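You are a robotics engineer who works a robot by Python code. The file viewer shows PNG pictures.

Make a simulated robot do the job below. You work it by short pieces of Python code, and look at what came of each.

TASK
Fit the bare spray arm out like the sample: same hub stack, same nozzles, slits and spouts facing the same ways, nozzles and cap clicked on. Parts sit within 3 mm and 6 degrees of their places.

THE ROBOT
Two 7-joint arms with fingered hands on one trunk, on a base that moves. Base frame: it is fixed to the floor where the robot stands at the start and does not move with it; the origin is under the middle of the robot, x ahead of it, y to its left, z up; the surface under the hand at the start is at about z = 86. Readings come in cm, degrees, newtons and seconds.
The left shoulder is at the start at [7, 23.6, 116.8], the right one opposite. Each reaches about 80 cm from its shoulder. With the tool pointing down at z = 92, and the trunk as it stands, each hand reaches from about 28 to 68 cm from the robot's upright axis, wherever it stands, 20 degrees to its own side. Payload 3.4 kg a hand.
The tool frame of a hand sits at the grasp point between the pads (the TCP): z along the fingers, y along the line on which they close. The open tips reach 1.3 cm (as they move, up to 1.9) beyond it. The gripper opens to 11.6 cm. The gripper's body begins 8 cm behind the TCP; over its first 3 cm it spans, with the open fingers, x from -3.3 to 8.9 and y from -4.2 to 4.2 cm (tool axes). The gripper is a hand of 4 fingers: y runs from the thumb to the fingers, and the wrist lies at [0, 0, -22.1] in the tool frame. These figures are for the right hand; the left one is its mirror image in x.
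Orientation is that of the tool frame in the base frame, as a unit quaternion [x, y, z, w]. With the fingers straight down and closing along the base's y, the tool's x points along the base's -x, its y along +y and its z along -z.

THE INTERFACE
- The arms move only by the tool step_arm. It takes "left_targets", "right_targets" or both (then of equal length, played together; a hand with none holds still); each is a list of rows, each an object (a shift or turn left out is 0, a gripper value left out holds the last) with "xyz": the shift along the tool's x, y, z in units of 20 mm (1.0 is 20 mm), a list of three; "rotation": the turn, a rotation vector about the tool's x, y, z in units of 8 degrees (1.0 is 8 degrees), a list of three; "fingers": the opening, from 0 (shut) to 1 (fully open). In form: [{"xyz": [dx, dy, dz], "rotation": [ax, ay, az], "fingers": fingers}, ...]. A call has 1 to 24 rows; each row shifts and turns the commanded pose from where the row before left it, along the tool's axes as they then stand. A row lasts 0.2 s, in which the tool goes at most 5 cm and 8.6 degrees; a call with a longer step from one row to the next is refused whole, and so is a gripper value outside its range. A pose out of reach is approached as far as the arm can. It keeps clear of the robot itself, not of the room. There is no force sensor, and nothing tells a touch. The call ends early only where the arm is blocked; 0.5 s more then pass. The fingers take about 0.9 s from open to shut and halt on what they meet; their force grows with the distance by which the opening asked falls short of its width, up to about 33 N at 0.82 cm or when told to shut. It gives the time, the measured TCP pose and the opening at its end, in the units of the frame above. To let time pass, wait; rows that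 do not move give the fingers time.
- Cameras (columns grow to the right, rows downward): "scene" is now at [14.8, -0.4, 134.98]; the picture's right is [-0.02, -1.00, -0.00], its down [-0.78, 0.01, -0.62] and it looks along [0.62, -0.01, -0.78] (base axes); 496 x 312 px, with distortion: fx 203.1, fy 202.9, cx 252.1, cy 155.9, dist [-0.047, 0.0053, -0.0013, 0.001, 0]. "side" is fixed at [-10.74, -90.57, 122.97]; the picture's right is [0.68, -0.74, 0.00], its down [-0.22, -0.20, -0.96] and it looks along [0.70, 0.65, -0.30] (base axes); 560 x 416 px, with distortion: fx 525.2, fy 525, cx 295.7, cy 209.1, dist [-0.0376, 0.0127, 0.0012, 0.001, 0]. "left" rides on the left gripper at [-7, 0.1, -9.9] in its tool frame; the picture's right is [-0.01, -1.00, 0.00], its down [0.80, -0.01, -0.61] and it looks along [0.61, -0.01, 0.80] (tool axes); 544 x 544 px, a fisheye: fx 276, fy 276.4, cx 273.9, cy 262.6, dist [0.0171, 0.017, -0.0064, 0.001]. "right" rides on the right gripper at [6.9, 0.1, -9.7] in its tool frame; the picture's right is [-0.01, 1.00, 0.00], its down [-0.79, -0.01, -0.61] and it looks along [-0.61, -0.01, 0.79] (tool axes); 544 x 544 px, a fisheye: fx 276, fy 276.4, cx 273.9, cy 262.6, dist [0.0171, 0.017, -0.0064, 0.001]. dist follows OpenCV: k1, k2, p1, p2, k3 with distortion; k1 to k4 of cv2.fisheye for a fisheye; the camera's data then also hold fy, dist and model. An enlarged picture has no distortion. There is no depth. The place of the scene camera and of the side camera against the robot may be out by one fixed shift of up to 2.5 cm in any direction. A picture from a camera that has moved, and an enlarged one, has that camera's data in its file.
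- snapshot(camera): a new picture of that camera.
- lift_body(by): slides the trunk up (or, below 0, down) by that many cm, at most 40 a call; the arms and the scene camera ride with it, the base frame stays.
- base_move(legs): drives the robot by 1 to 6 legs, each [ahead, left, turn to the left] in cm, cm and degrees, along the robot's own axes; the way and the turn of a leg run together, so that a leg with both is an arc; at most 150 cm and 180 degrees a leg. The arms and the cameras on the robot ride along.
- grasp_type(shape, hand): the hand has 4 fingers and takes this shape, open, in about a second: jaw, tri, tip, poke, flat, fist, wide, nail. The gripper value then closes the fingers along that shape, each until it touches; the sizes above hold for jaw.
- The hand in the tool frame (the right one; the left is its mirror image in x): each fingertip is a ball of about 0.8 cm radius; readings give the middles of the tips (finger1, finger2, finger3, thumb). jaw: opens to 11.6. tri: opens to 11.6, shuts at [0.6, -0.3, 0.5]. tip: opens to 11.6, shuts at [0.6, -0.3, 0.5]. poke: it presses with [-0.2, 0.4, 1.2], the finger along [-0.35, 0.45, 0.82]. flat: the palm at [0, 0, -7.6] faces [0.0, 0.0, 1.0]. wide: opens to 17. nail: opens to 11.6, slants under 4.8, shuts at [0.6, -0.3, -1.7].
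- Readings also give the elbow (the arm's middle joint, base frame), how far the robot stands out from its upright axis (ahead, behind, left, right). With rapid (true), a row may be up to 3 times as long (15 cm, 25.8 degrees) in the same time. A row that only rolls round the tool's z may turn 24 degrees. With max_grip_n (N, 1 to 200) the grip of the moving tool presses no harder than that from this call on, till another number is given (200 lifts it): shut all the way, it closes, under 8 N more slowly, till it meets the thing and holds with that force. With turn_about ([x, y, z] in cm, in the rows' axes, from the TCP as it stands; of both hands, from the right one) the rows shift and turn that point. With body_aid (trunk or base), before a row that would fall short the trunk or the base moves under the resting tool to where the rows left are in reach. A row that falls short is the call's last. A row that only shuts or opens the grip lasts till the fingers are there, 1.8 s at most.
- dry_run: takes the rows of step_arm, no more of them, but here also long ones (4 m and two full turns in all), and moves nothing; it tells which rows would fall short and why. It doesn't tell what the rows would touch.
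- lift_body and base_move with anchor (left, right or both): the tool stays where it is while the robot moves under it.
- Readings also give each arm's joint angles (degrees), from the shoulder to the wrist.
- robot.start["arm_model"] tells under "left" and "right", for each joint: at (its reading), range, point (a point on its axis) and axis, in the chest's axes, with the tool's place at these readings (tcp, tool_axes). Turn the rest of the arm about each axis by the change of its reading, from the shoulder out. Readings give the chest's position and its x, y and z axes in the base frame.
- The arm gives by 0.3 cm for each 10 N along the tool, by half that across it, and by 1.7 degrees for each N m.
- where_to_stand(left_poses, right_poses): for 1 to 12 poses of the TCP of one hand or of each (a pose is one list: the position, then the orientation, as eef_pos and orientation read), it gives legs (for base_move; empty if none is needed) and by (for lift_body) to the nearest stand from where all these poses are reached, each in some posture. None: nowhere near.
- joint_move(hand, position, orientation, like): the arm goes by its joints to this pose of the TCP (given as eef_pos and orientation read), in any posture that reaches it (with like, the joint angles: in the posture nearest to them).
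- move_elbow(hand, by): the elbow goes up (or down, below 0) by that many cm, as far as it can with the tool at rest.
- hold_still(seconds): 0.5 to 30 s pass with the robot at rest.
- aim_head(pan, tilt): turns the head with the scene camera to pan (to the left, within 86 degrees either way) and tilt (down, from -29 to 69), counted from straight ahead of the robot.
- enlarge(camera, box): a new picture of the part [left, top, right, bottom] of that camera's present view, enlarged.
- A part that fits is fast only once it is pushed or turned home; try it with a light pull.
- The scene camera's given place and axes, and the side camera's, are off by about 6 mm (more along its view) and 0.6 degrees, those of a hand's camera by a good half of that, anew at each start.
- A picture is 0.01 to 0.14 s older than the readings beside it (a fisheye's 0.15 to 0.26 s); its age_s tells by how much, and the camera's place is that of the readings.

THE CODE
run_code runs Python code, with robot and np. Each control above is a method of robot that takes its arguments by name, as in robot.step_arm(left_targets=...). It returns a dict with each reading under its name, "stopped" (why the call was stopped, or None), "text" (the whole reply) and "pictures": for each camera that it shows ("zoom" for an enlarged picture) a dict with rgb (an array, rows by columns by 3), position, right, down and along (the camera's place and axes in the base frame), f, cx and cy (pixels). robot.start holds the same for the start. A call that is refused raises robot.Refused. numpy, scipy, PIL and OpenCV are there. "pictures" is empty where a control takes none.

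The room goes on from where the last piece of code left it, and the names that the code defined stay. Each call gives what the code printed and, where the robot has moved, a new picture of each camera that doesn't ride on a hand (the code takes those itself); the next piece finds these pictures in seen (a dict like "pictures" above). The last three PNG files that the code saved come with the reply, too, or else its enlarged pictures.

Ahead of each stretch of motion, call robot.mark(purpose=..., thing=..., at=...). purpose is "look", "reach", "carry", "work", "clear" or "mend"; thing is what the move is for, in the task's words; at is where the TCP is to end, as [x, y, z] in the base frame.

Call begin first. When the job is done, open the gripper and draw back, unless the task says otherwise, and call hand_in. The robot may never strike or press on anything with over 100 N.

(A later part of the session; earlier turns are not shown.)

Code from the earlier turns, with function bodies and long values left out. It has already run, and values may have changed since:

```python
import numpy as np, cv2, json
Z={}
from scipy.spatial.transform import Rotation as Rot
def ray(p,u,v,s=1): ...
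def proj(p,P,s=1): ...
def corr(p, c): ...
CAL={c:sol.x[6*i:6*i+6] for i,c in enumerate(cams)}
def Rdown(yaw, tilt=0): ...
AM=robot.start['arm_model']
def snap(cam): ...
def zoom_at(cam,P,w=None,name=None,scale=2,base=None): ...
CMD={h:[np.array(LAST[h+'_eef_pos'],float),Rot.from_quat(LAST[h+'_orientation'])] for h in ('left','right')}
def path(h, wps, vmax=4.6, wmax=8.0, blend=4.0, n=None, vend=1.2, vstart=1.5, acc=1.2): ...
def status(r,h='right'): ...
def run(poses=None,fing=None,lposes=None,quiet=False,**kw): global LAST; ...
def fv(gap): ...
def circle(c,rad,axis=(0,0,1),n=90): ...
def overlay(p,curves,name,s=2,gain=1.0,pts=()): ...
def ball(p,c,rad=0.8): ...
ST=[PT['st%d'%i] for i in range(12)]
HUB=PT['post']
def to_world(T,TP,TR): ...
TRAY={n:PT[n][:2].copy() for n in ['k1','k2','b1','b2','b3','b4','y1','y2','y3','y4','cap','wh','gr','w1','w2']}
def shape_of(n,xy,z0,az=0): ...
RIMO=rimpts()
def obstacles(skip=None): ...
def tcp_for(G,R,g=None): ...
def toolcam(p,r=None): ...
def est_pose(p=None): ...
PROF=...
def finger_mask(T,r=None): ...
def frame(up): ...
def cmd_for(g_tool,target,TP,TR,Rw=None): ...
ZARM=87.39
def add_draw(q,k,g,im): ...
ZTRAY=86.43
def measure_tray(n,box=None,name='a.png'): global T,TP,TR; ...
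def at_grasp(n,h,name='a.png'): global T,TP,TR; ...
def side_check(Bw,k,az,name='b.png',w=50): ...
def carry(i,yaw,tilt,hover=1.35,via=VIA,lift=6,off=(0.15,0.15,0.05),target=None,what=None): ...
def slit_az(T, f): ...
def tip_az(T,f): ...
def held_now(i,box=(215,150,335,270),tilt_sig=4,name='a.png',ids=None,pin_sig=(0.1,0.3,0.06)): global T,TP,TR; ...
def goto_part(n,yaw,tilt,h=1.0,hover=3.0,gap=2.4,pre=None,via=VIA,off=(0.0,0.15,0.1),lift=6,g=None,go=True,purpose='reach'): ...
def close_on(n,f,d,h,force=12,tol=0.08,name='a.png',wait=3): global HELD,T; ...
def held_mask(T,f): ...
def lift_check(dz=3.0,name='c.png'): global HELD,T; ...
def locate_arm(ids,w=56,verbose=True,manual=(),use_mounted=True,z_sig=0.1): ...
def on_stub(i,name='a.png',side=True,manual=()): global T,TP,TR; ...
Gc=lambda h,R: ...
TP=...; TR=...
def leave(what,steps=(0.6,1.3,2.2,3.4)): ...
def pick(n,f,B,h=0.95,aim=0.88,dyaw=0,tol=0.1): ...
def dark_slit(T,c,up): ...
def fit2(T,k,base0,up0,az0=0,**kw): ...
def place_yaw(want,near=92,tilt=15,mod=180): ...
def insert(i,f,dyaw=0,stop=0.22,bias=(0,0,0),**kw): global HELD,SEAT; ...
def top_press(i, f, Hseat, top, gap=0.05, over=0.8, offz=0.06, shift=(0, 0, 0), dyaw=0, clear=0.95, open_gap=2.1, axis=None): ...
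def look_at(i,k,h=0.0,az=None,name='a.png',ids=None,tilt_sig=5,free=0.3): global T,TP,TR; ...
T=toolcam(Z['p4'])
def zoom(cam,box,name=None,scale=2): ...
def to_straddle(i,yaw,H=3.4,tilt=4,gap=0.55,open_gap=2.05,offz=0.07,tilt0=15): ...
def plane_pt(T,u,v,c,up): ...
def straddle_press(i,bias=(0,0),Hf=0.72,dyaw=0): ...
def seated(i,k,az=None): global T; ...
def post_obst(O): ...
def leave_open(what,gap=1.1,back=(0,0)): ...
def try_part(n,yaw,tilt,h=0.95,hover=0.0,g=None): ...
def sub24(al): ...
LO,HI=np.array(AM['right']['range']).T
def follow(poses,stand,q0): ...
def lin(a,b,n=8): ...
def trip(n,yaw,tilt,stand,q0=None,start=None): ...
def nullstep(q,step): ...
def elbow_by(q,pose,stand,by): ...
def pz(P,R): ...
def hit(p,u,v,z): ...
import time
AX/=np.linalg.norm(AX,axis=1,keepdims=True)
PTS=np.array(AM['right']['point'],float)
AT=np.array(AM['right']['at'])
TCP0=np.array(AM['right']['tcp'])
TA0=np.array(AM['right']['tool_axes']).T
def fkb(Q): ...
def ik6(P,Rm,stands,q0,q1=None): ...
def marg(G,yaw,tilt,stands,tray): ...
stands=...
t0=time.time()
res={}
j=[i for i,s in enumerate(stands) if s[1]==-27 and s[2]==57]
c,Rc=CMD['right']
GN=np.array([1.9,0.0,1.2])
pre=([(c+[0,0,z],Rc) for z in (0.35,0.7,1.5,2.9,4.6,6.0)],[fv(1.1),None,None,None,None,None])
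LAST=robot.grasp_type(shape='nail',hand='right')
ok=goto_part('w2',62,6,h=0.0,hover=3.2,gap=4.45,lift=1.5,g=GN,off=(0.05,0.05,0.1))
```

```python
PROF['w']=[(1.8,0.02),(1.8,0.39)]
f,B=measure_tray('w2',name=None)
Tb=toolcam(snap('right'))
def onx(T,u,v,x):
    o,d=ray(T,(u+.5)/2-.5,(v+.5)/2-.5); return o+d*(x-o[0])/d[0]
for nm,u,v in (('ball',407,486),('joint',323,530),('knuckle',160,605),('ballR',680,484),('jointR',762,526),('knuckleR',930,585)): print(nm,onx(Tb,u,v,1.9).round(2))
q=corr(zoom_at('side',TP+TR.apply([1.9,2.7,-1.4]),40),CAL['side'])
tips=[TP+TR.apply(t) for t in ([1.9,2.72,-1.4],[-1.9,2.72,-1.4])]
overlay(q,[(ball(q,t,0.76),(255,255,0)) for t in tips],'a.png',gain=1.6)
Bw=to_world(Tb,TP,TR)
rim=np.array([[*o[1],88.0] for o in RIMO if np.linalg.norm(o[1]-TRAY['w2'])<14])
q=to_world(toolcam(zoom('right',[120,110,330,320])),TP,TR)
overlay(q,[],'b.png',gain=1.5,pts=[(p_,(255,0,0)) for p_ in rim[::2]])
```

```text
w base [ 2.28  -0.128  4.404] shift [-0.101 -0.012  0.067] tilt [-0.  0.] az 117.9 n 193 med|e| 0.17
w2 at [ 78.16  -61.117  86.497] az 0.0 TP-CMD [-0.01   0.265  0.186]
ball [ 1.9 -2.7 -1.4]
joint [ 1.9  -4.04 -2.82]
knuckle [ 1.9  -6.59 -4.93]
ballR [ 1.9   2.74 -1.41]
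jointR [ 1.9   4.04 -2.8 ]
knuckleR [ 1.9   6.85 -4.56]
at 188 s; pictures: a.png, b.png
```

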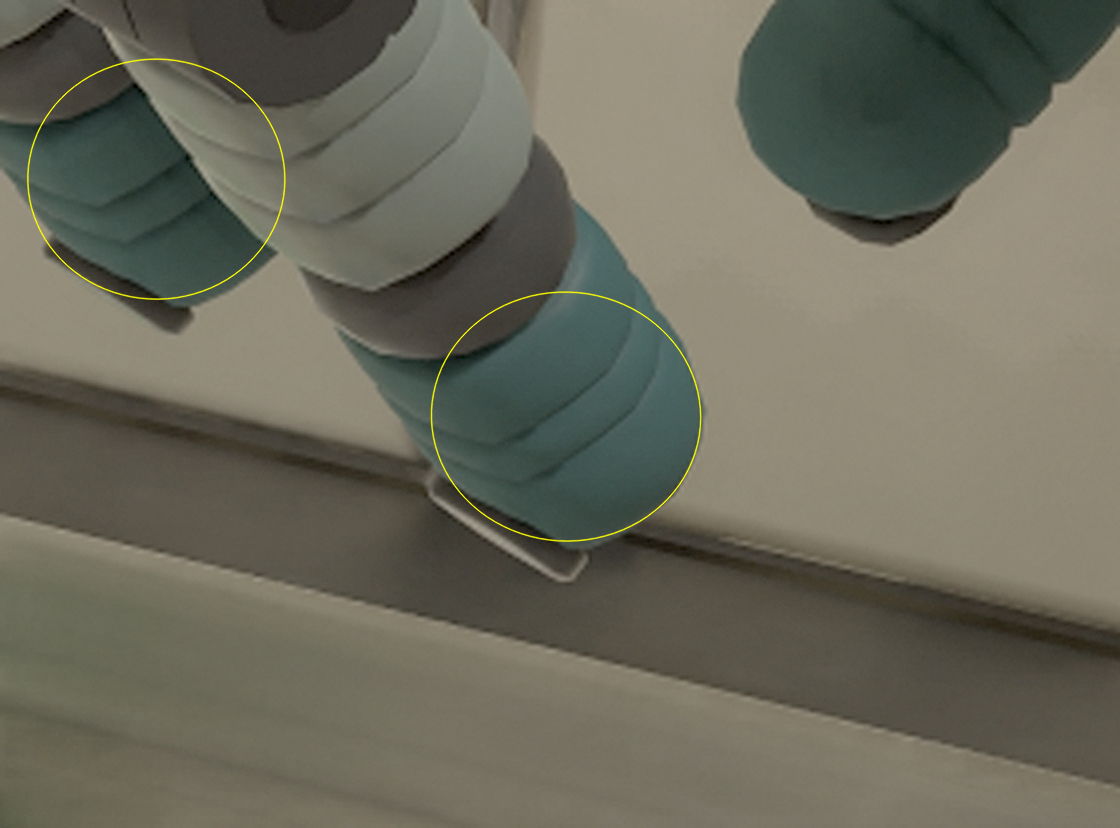

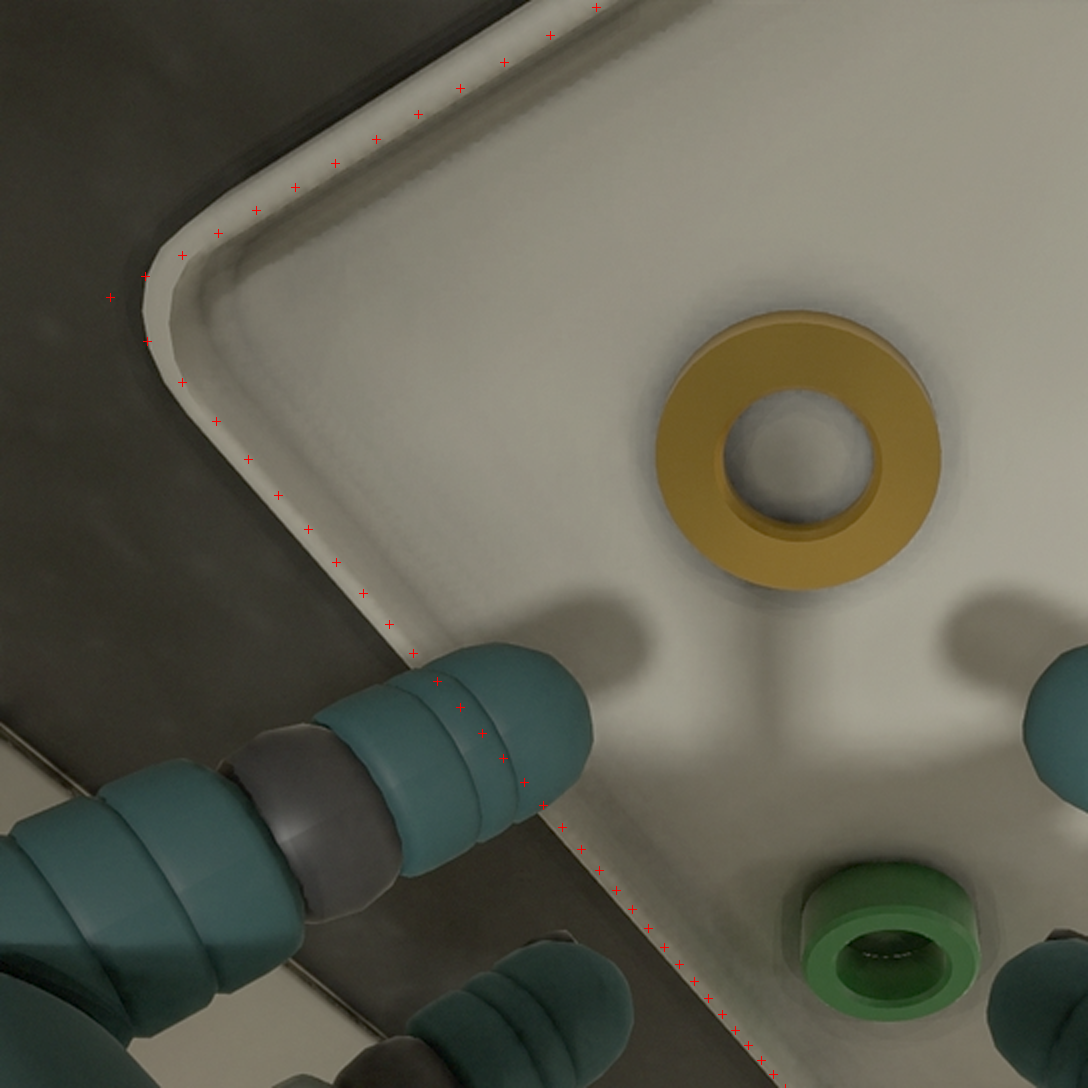

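```python
def nail_clear(Gfloor,R,O,y=2.7):
    B=[]
    for x in (1.9,-1.9):
        for sg in (1,-1):
            for t,rr in [(0,.78),(.4,.78),(.8,.78),(1.3,.78),(1.95,.75),(2.7,.88),(3.4,.9),(4.2,.92),(5.4,1.15)]: B.append([x,sg*(y+t*0.70),-1.4-t*0.71,rr])
            for dx in(-.3,.3):
                for t in(-.5,.3): B.append([x+dx,sg*(y+t*0.7+0.8*0.71),-1.4-t*0.71+0.8*0.7,.1])
    B=np.array(B); P=np.array(Gfloor)+R.apply(B[:,:3]-[1.9,0,-0.4]); O=[o for o in O if np.linalg.norm(o[1]-np.array(Gfloor)[:2])<14]
    C=np.array([o[1] for o in O]); r_=np.array([o[2] for o in O]); z1=np.array([o[4] for o in O])
    dh=np.linalg.norm(P[:,None,:2]-C[None],axis=2)-r_; dz=P[:,2:3]-z1
    d=np.where((dh<0)&(dz<0),np.maximum(dh,dz),np.hypot(np.maximum(dh,0),np.maximum(dz,0)))-B[:,3:4]
    i=np.unravel_index(d.argmin(),d.shape); return round(float(d.min()),2),O[i[1]][5]
O=obstacles('w2')
for tl in (0,3,6,9): print(tl,[(y,nail_clear([B[0],B[1],86.47],Rdown(y,tl),O)) for y in (58,62,66,69)])
O=obstacles(); O=[o for o in O if o[5] not in('post','stack')]
for tl in (0,6): print('hub',tl,[(y,nail_clear([*HUB[:2],ZARM+0.6],Rdown(y,tl),O)) for y in (0,20,40,60,80,120,140)])
O2=O+shape_of('b3',ST[6][:2],ZARM,0)
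for tl in (0,6): print('hub, st6 on',tl,[(y,nail_clear([*HUB[:2],ZARM+0.6],Rdown(y,tl),O2)) for y in (0,20,40,60,80,120,140)])
```

```text
0 [(58, (-0.33, 'rim')), (62, (-0.26, 'rim')), (66, (-0.16, 'rim')), (69, (-0.05, 'rim'))]
3 [(58, (-0.17, 'rim')), (62, (-0.07, 'rim')), (66, (0.01, 'rim')), (69, (0.09, 'rim'))]
6 [(58, (-0.03, 'rim')), (62, (0.07, 'rim')), (66, (0.18, 'rim')), (69, (0.25, 'rim'))]
9 [(58, (0.12, 'rim')), (62, (0.21, 'rim')), (66, (0.32, 'rim')), (69, (0.42, 'rim'))]
hub 0 [(0, (1.5, 'st5')), (20, (1.74, 'st5')), (40, (0.59, 'st5')), (60, (-0.01, 'st5')), (80, (1.19, 'st5')), (120, (0.3, 'st5')), (140, (0.45, 'st5'))]
hub 6 [(0, (1.49, 'st5')), (20, (1.69, 'st6')), (40, (0.89, 'st5')), (60, (0.31, 'st5')), (80, (1.46, 'st5')), (120, (0.49, 'st5')), (140, (0.68, 'st5'))]
hub, st6 on 0 [(0, (0.67, 'b3')), (20, (1.13, 'b3')), (40, (0.59, 'st5')), (60, (-0.01, 'st5')), (80, (1.19, 'st5')), (120, (0.3, 'st5')), (140, (0.45, 'st5'))]
hub, st6 on 6 [(0, (0.7, 'b3')), (20, (0.97, 'b3')), (40, (0.89, 'st5')), (60, (0.31, 'st5')), (80, (1.46, 'st5')), (120, (0.49, 'st5')), (140, (0.68, 'st5'))]
at 188 s; pictures: none, as the robot has not moved
```

```python
GN=np.array([1.9,0.0,-0.4]); GNm=np.array([1.9,0.0,-0.9])
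def washer_rel(name='a.png',mask=None):
    global T,TP,TR
    TP,TR=est_pose(); up=TR.inv().apply([0,0,1]); T=toolcam(zoom('right',[195,150,355,310]))
    return up
def nail_descend(B,h,dyaw=0):
    Rw=Rot.from_euler('z',dyaw,degrees=True); p1,R1_=cmd_for(GNm,np.array(B)+[0,0,h+0.5],TP,TR,Rw)
    run(path('right',[(p1+[0,0,2.2],R1_),(p1,R1_)],vmax=1.1,vstart=0.8,vend=0.3,acc=0.25,wmax=5))
def washer_now(b0,tilt_sig=0.01,name='a.png',z_sig=0.3,up0=None):
    global T,TP,TR
    TP,TR=est_pose(); up=TR.inv().apply([0,0,1]) if up0 is None else up0; u,v=proj(toolcam(snap('right')),b0)[0]; T=toolcam(zoom('right',[int(u-85),int(v-85),int(u+85),int(v+85)]))
    f=fit2(T,'w',b0,up,0,pos_sig=(1,1,z_sig),tilt_sig=tilt_sig,mask=nail_mask(T),name=name,search=(22,10,4,3))
    d=frame(f['up']).T@(GNm-f['b']); print('nails rel. washer base',d-[0,0,0.5],'world',TP+TR.apply(f['b']),'lean',np.degrees(TR.apply(f['up'])[:2])); return f,d-[0,0,0.5]
def nail_mask(T,pad=0.92):
    m=np.zeros(T['rgb'].shape[:2],np.uint8); tips=LAST['right_fingertips']
    for t in tips:
        for s in (0,0.5,1.0,1.5,2,2.7):
            P=np.array([np.sign(t[0])*1.9,t[1]+np.sign(t[1])*s*0.7,t[2]-s*0.71]); u,v=proj(T,P)[0]; cv2.circle(m,(int(u),int(v)),int(pad*T['f']/((P-T['position'])@T['along'])),1,-1)
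    return m
nail_descend(B,0.4,dyaw=4)
f,d=washer_now(GN+[0.04,0,0.4])
Z['s']=zoom_at('side',B+[0,0,1],60); overlay(Z['s'],[],'b.png',gain=1.6)
```

```text
t 189.3 stopped None pos [78.95, -59.31, 86.65] err [-0.03  0.26  0.14] yaw,lean (np.float64(66.13), array([2.22, 5.4 ])) gap 4.49 q [84.9, 102.7, -113.3, 37.8, 119.7, -72.9, -169.5] elbow [49.57, -52.7, 116.1] chest z 116.92
  tips [[1.91, 2.8, -1.38], [-1.85, 2.68, -1.35], [-1.93, -2.66, -1.46], [1.91, -2.67, -1.39]]
w base [ 2.002 -0.093  0.132] shift [ 0.048  0.093 -0.138] tilt [0. 0.] az 0.0 n 194 med|e| 0.23
nails rel. washer base [ 0.004 -0.091  0.537] world [ 78.22  -61.166  86.413] lean [-0. -0.]
at 189 s; pictures: scene, side, a.png, b.png
```

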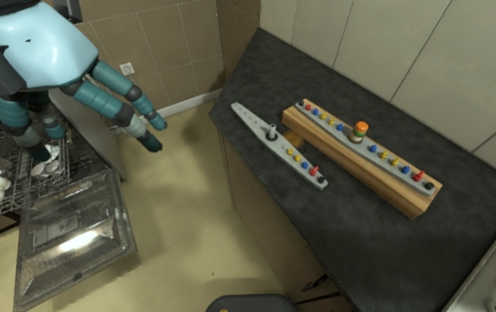

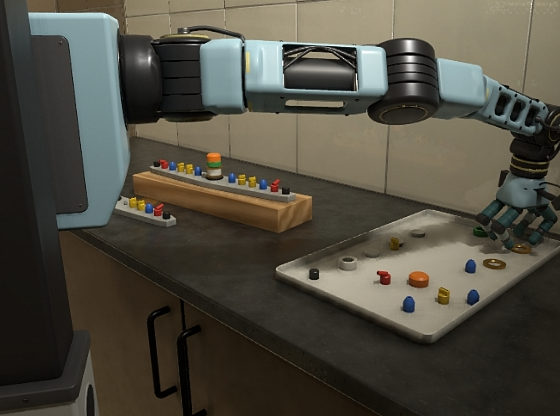

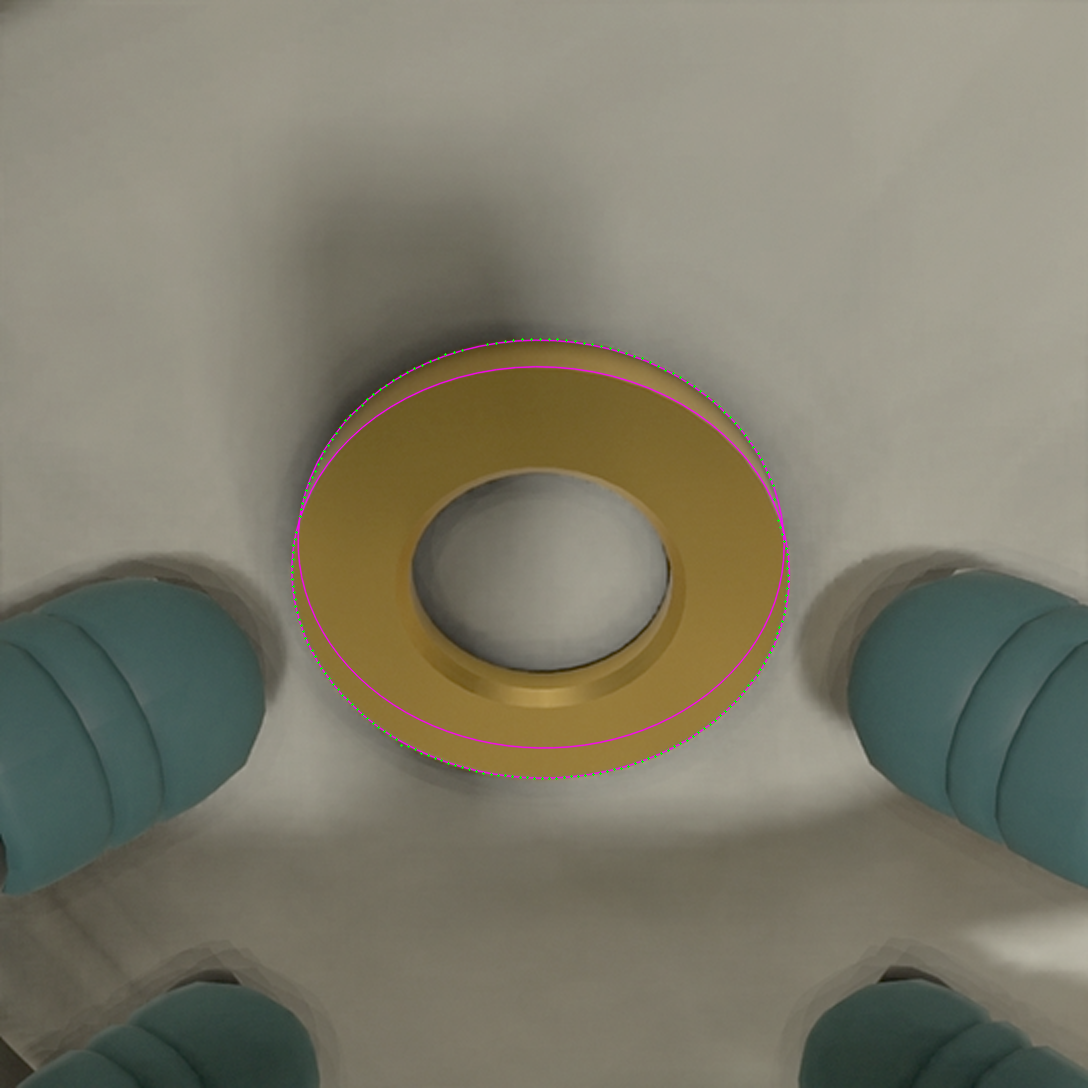

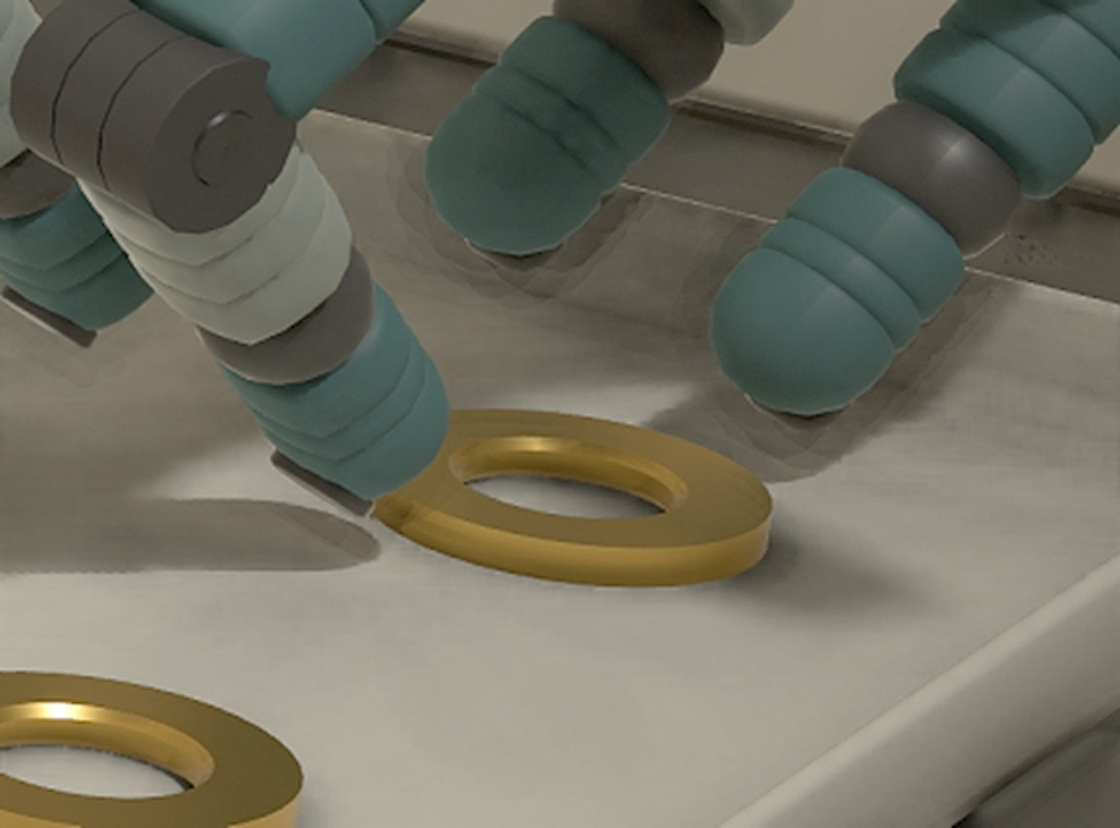

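```python
c,Rc=CMD['right']; dv=TR.apply(frame(f['up'])@[-d[0],-d[1]+0.02,0]); dz=d[2]+0.15
run([(c+dv*0.8-[0,0,0.3],Rc),(c+dv-[0,0,dz-0.15],Rc),(c+dv-[0,0,dz],Rc)],quiet=True); status(LAST)
f,d=washer_now(GN+[0.04,0,0.05],name='c.png')
c,Rc=CMD['right']
if abs(d[2])<0.25 and np.abs(d[:2]).max()<0.2:
    run([(c,Rc)]*3,[0.0,None,None],max_grip_n=5)
    f,d=washer_now(f['b'],tilt_sig=2)
Z['s']=zoom_at('side',B+[0,0,1],60); overlay(Z['s'],[],'b.png',gain=1.6)
```

```text
t 190.4 stopped None pos [79.26, -59.38, 86.09] err [0.18 0.23 0.27] yaw,lean (np.float64(66.14), array([2.34, 5.21])) gap 4.42 q [86.2, 101.0, -117.6, 35.4, 122.7, -72.1, -170.9] elbow [50.01, -52.52, 116.1] chest z 116.86
  tips [[1.95, 2.82, -1.48], [-1.85, 2.68, -1.35], [-1.93, -2.66, -1.46], [1.9, -2.68, -1.52]]
w base [ 1.966  0.036 -0.538] shift [ 0.045 -0.036  0.184] tilt [0. 0.] az 0.0 n 210 med|e| 0.23
nails rel. washer base [-0.03   0.035 -0.133] world [ 78.361 -61.23   86.458] lean [-0. -0.]
t 191.6 stopped None pos [79.03, -59.53, 86.1] err [-0.05  0.08  0.28] yaw,lean (np.float64(66.13), array([2.18, 5.25])) gap 2.08 q [86.2, 101.1, -117.7, 35.5, 122.8, -72.0, -170.9] elbow [50.01, -52.52, 116.1] chest z 116.86
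  tips [[1.87, 2.05, -1.74], [-1.87, 1.57, -1.71], [-1.95, -1.64, -1.72], [1.84, -1.94, -1.75]]
w base [ 1.918  0.068 -0.557] shift [-0.046 -0.032  0.024] tilt [0.192 0.614] az 0.0 n 144 med|e| 0.14
nails rel. washer base [ 0.012  0.07  -0.157] world [ 78.161 -61.258  86.436] lean [-0.424 -0.483]
at 192 s; pictures: scene, side, c.png, a.png, b.png
```

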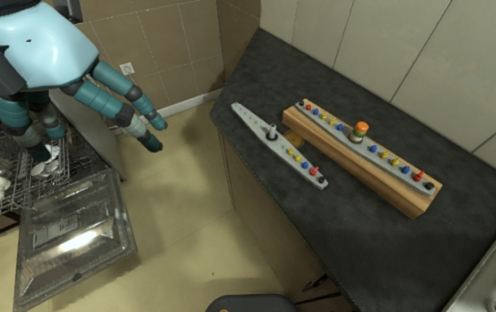

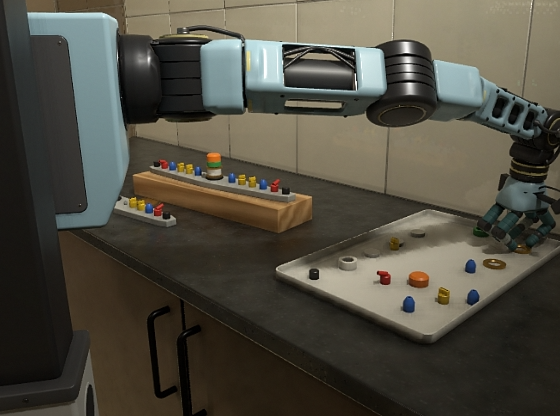

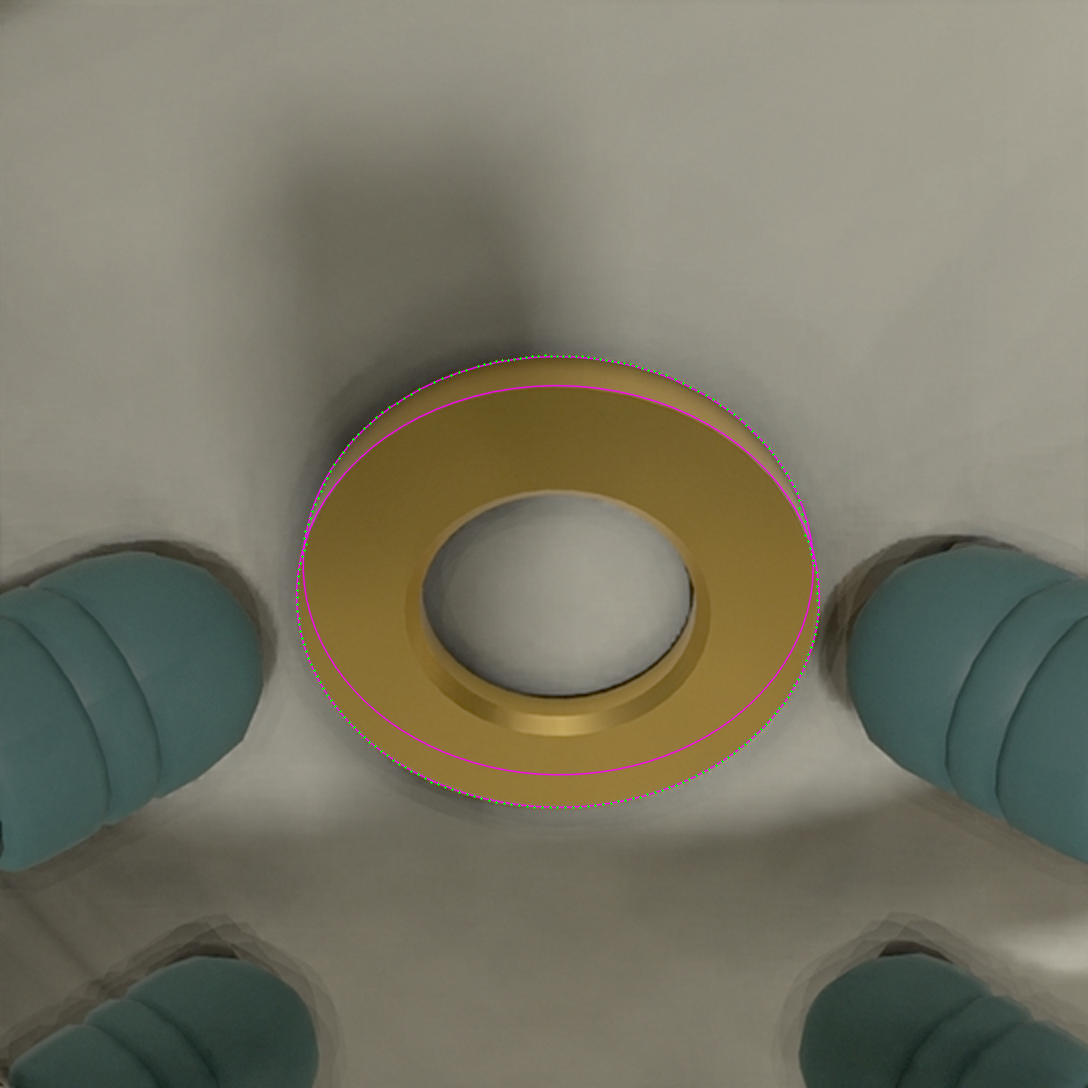

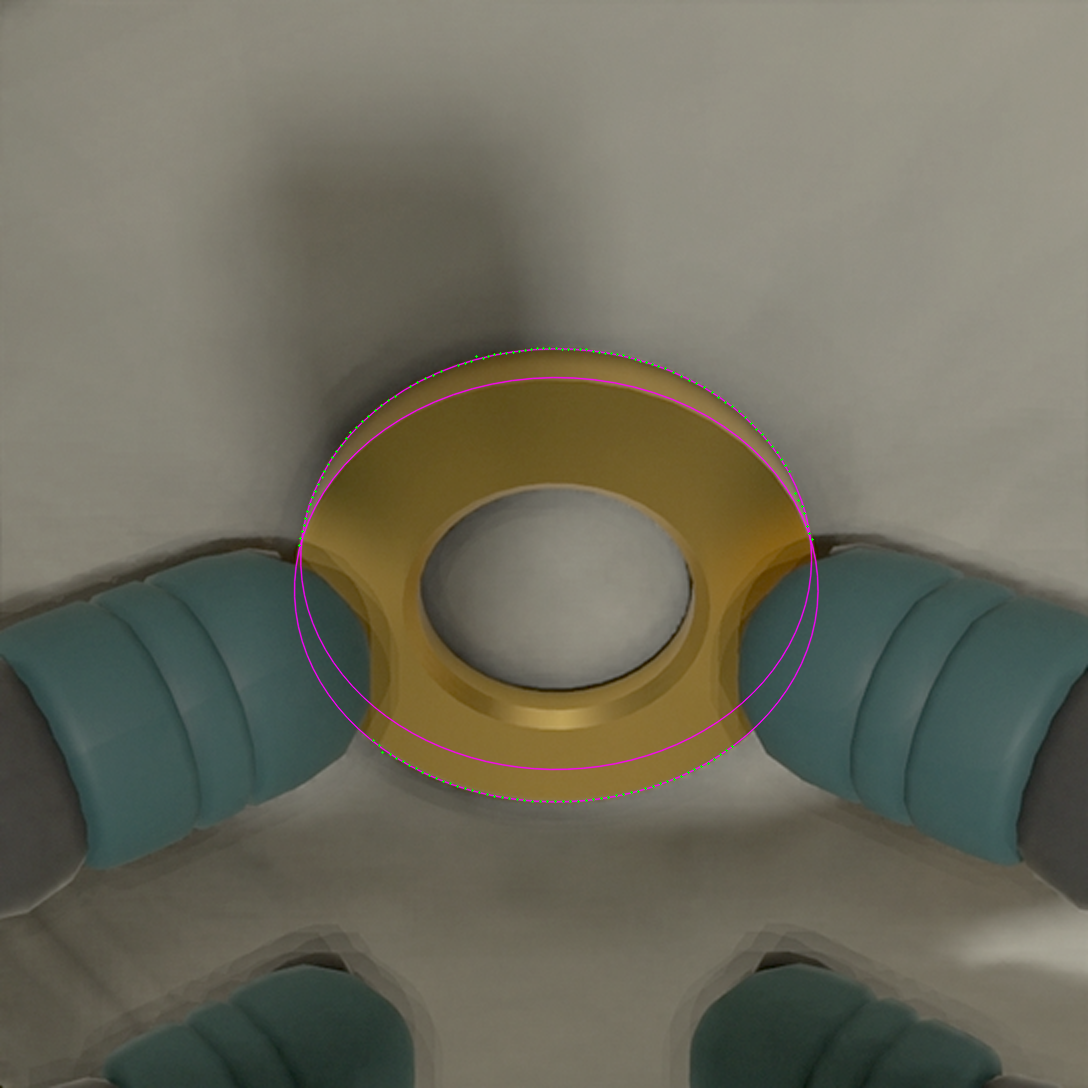

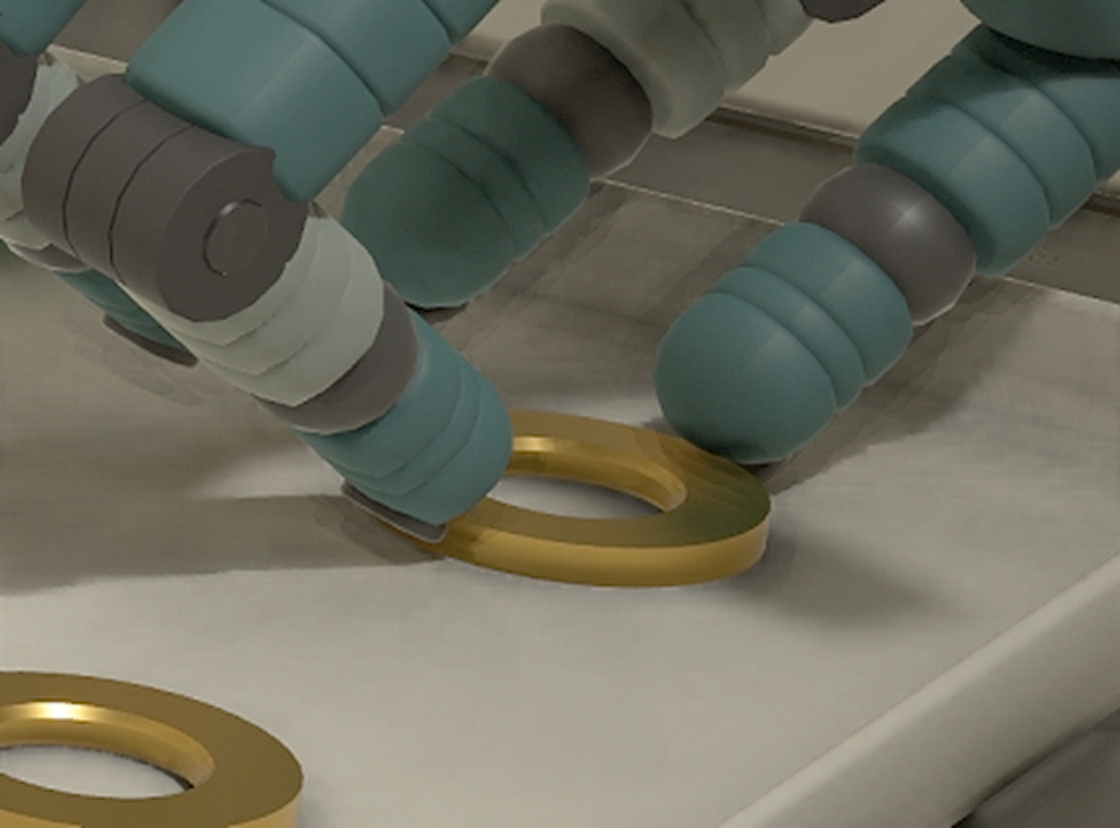

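```python
c,Rc=CMD['right']
robot.mark(purpose='carry',thing='brass washer',at=[float(x) for x in c+[0,0,3]])
run([(c+[0,0,z],Rc) for z in (0,0,0.2,0.7,1.5,2.3,3.0)])
f,d=washer_now(f['b'],tilt_sig=5)
Z['s']=zoom_at('side',B+[0,0,2.5],60); overlay(Z['s'],[],'b.png',gain=1.6)
```

```text
t 193.5 stopped None pos [79.11, -59.34, 88.97] err [0.03 0.27 0.15] yaw,lean (np.float64(66.14), array([2.44, 5.27])) gap 1.48 q [82.8, 104.2, -105.0, 39.0, 114.4, -76.5, -168.1] elbow [49.01, -53.33, 116.14] chest z 116.98
  tips [[1.92, 2.08, -1.68], [-1.94, 0.6, -1.85], [-2.01, -0.74, -1.79], [1.93, -1.93, -1.72]]
w base [ 1.915  0.079 -0.594] shift [ 0.    -0.01   0.038] tilt [0.57  0.856] az 0.0 n 144 med|e| 0.1
nails rel. washer base [ 0.012  0.081 -0.195] world [ 78.264 -61.129  89.458] lean [-0.867 -0.552]
at 194 s; pictures: scene, side, a.png, b.png
```

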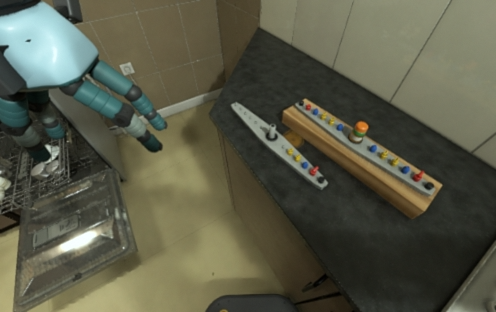

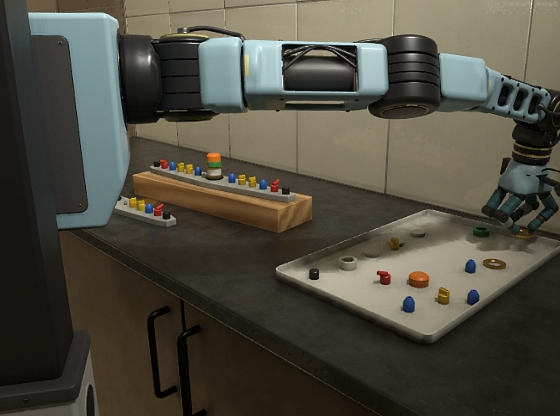

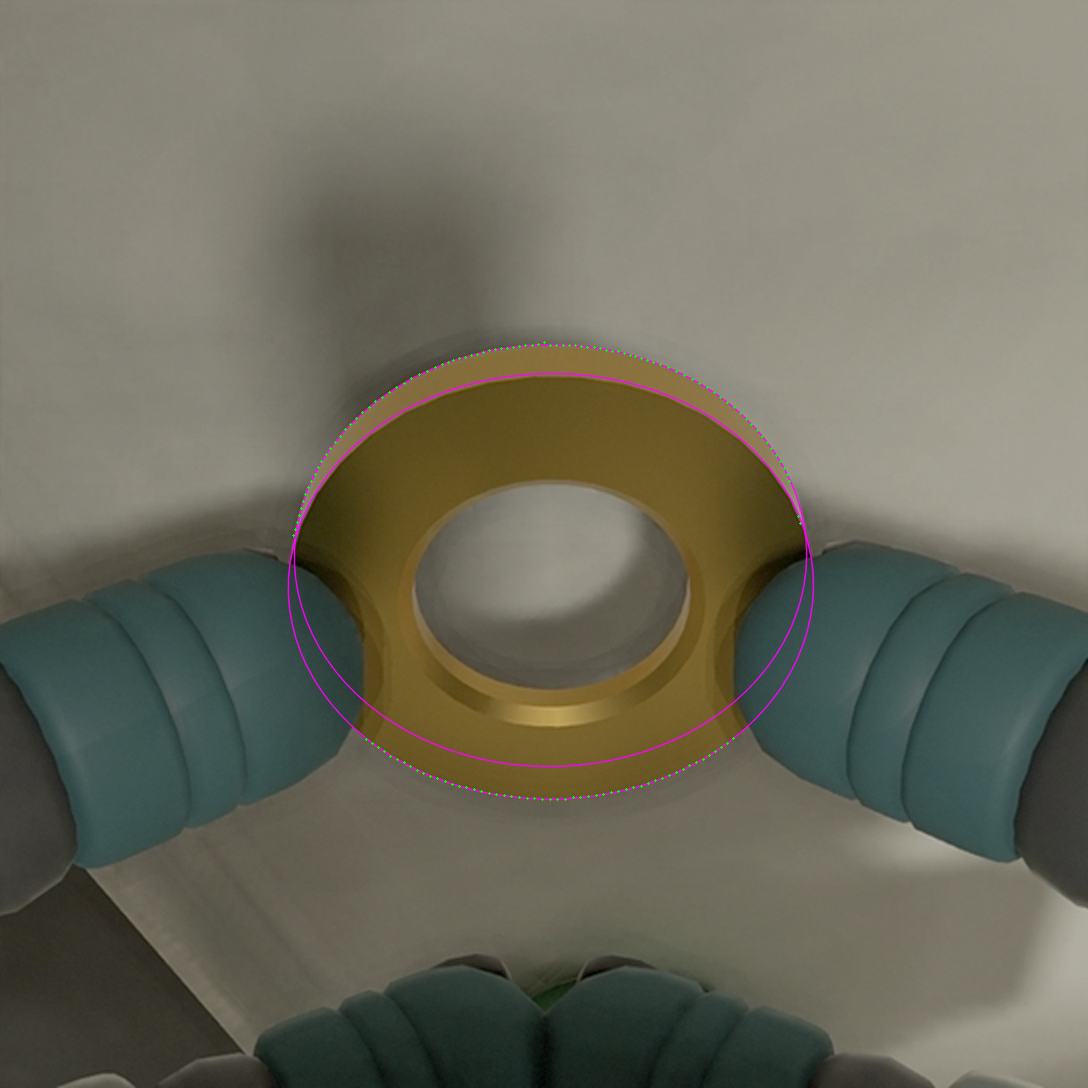

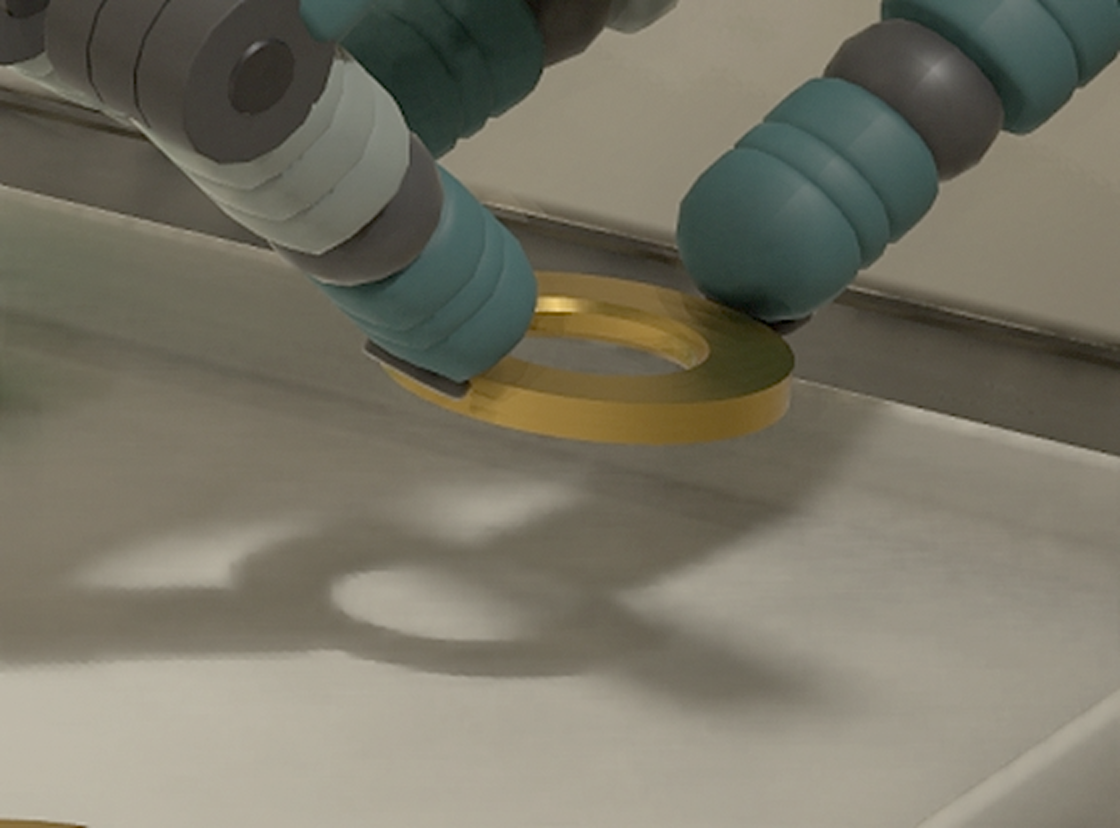

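```python
HELD=dict(f,n='w2',h=0.2)
def ring_now(k,name='a.png',tilt_sig=4,mask=None,w=85,ids=range(12),target=None):
    global T,TP,TR
    TP,TR=locate_arm(list(ids)); b0=HELD['b']; u,v=proj(toolcam(snap('right')),b0+0.3*HELD['up'])[0]; T=toolcam(zoom('right',[int(u-w),int(v-w),int(u+w),int(v+w)]))
    mk=(mask or (nail_mask if k=='w' else finger_mask))(T)
    f=fit2(T,k,b0,HELD['up'],0,pos_sig=(1,1,0.3),tilt_sig=tilt_sig,mask=mk,name=name,search=(12,6,3,3)); f['n']=HELD['n']; f['h']=HELD['h']
    print('base - post top',TP+TR.apply(f['b'])-HUB,'lean',np.degrees(TR.apply(f['up'])[:2]),'TP-CMD',TP-CMD['right'][0])
    q=to_world(T,TP,TR); overlay(q,[(circle(HUB-[0,0,z],r_),(0,255,255)) for r_,z in ((0.65,0),(0.9,0.3))]+[(circle(np.array([*HUB[:2],ZARM+z]),r_),(255,255,0)) for r_,z in ((0.9,0.6),(2.0,0.05))],'b.png',gain=1.7)
    return f
_fm=finger_mask
def finger_mask(T,*a,**k):
    return nail_mask(T) if LAST['right_shape']=='nail' else _fm(T,*a,**k)
print(LAST['right_shape'])
if carry(None,30,6,hover=0.9,lift=3.5,off=(0.05,0.15,0.1),target=HUB,what='brass washer onto the hub post'):
    f=ring_now('w'); overlay(snap('right'),[],'c.png',gain=1.5)
```

```text
nail
t 199.7 stopped None pos [45.65, 18.41, 92.86] err [-0.04  0.12  0.15] yaw,lean (np.float64(30.42), array([5.38, 2.88])) gap 1.43 q [81.2, 10.3, -76.2, 53.7, 69.9, -92.4, -22.1] elbow [44.8, -13.79, 113.49] chest z 116.81
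  tips [[1.9, 1.96, -1.77], [-1.94, 0.6, -1.85], [-2.01, -0.74, -1.79], [1.87, -2.0, -1.73]]
no slit seen
marks [(0, 0.8, 0.77), (1, 2.46, 0.78), (2, 2.71, 0.7), (3, 0.91, 0.28), (4, 0.94, 0.23), (5, 0.93, 0.23), (6, 0.92, 0.32), (7, 'y', 0.27)] used [(3, 0.005), (4, 0.003), (5, 0.002), (6, 0.001), (7, 0.008)] dpose [-0.012  0.025 -0.151  0.115  0.044  0.172]
w base [ 1.867 -0.004 -0.58 ] shift [-0.049  0.082 -0.01 ] tilt [-1.526  0.391] az -0.0 n 129 med|e| 0.27
base - post top [ 0.033 -0.092  0.808] lean [-0.861 -1.355] TP-CMD [-0.003  0.109  0.017]
at 200 s; pictures: scene, side, a.png, b.png, c.png
```

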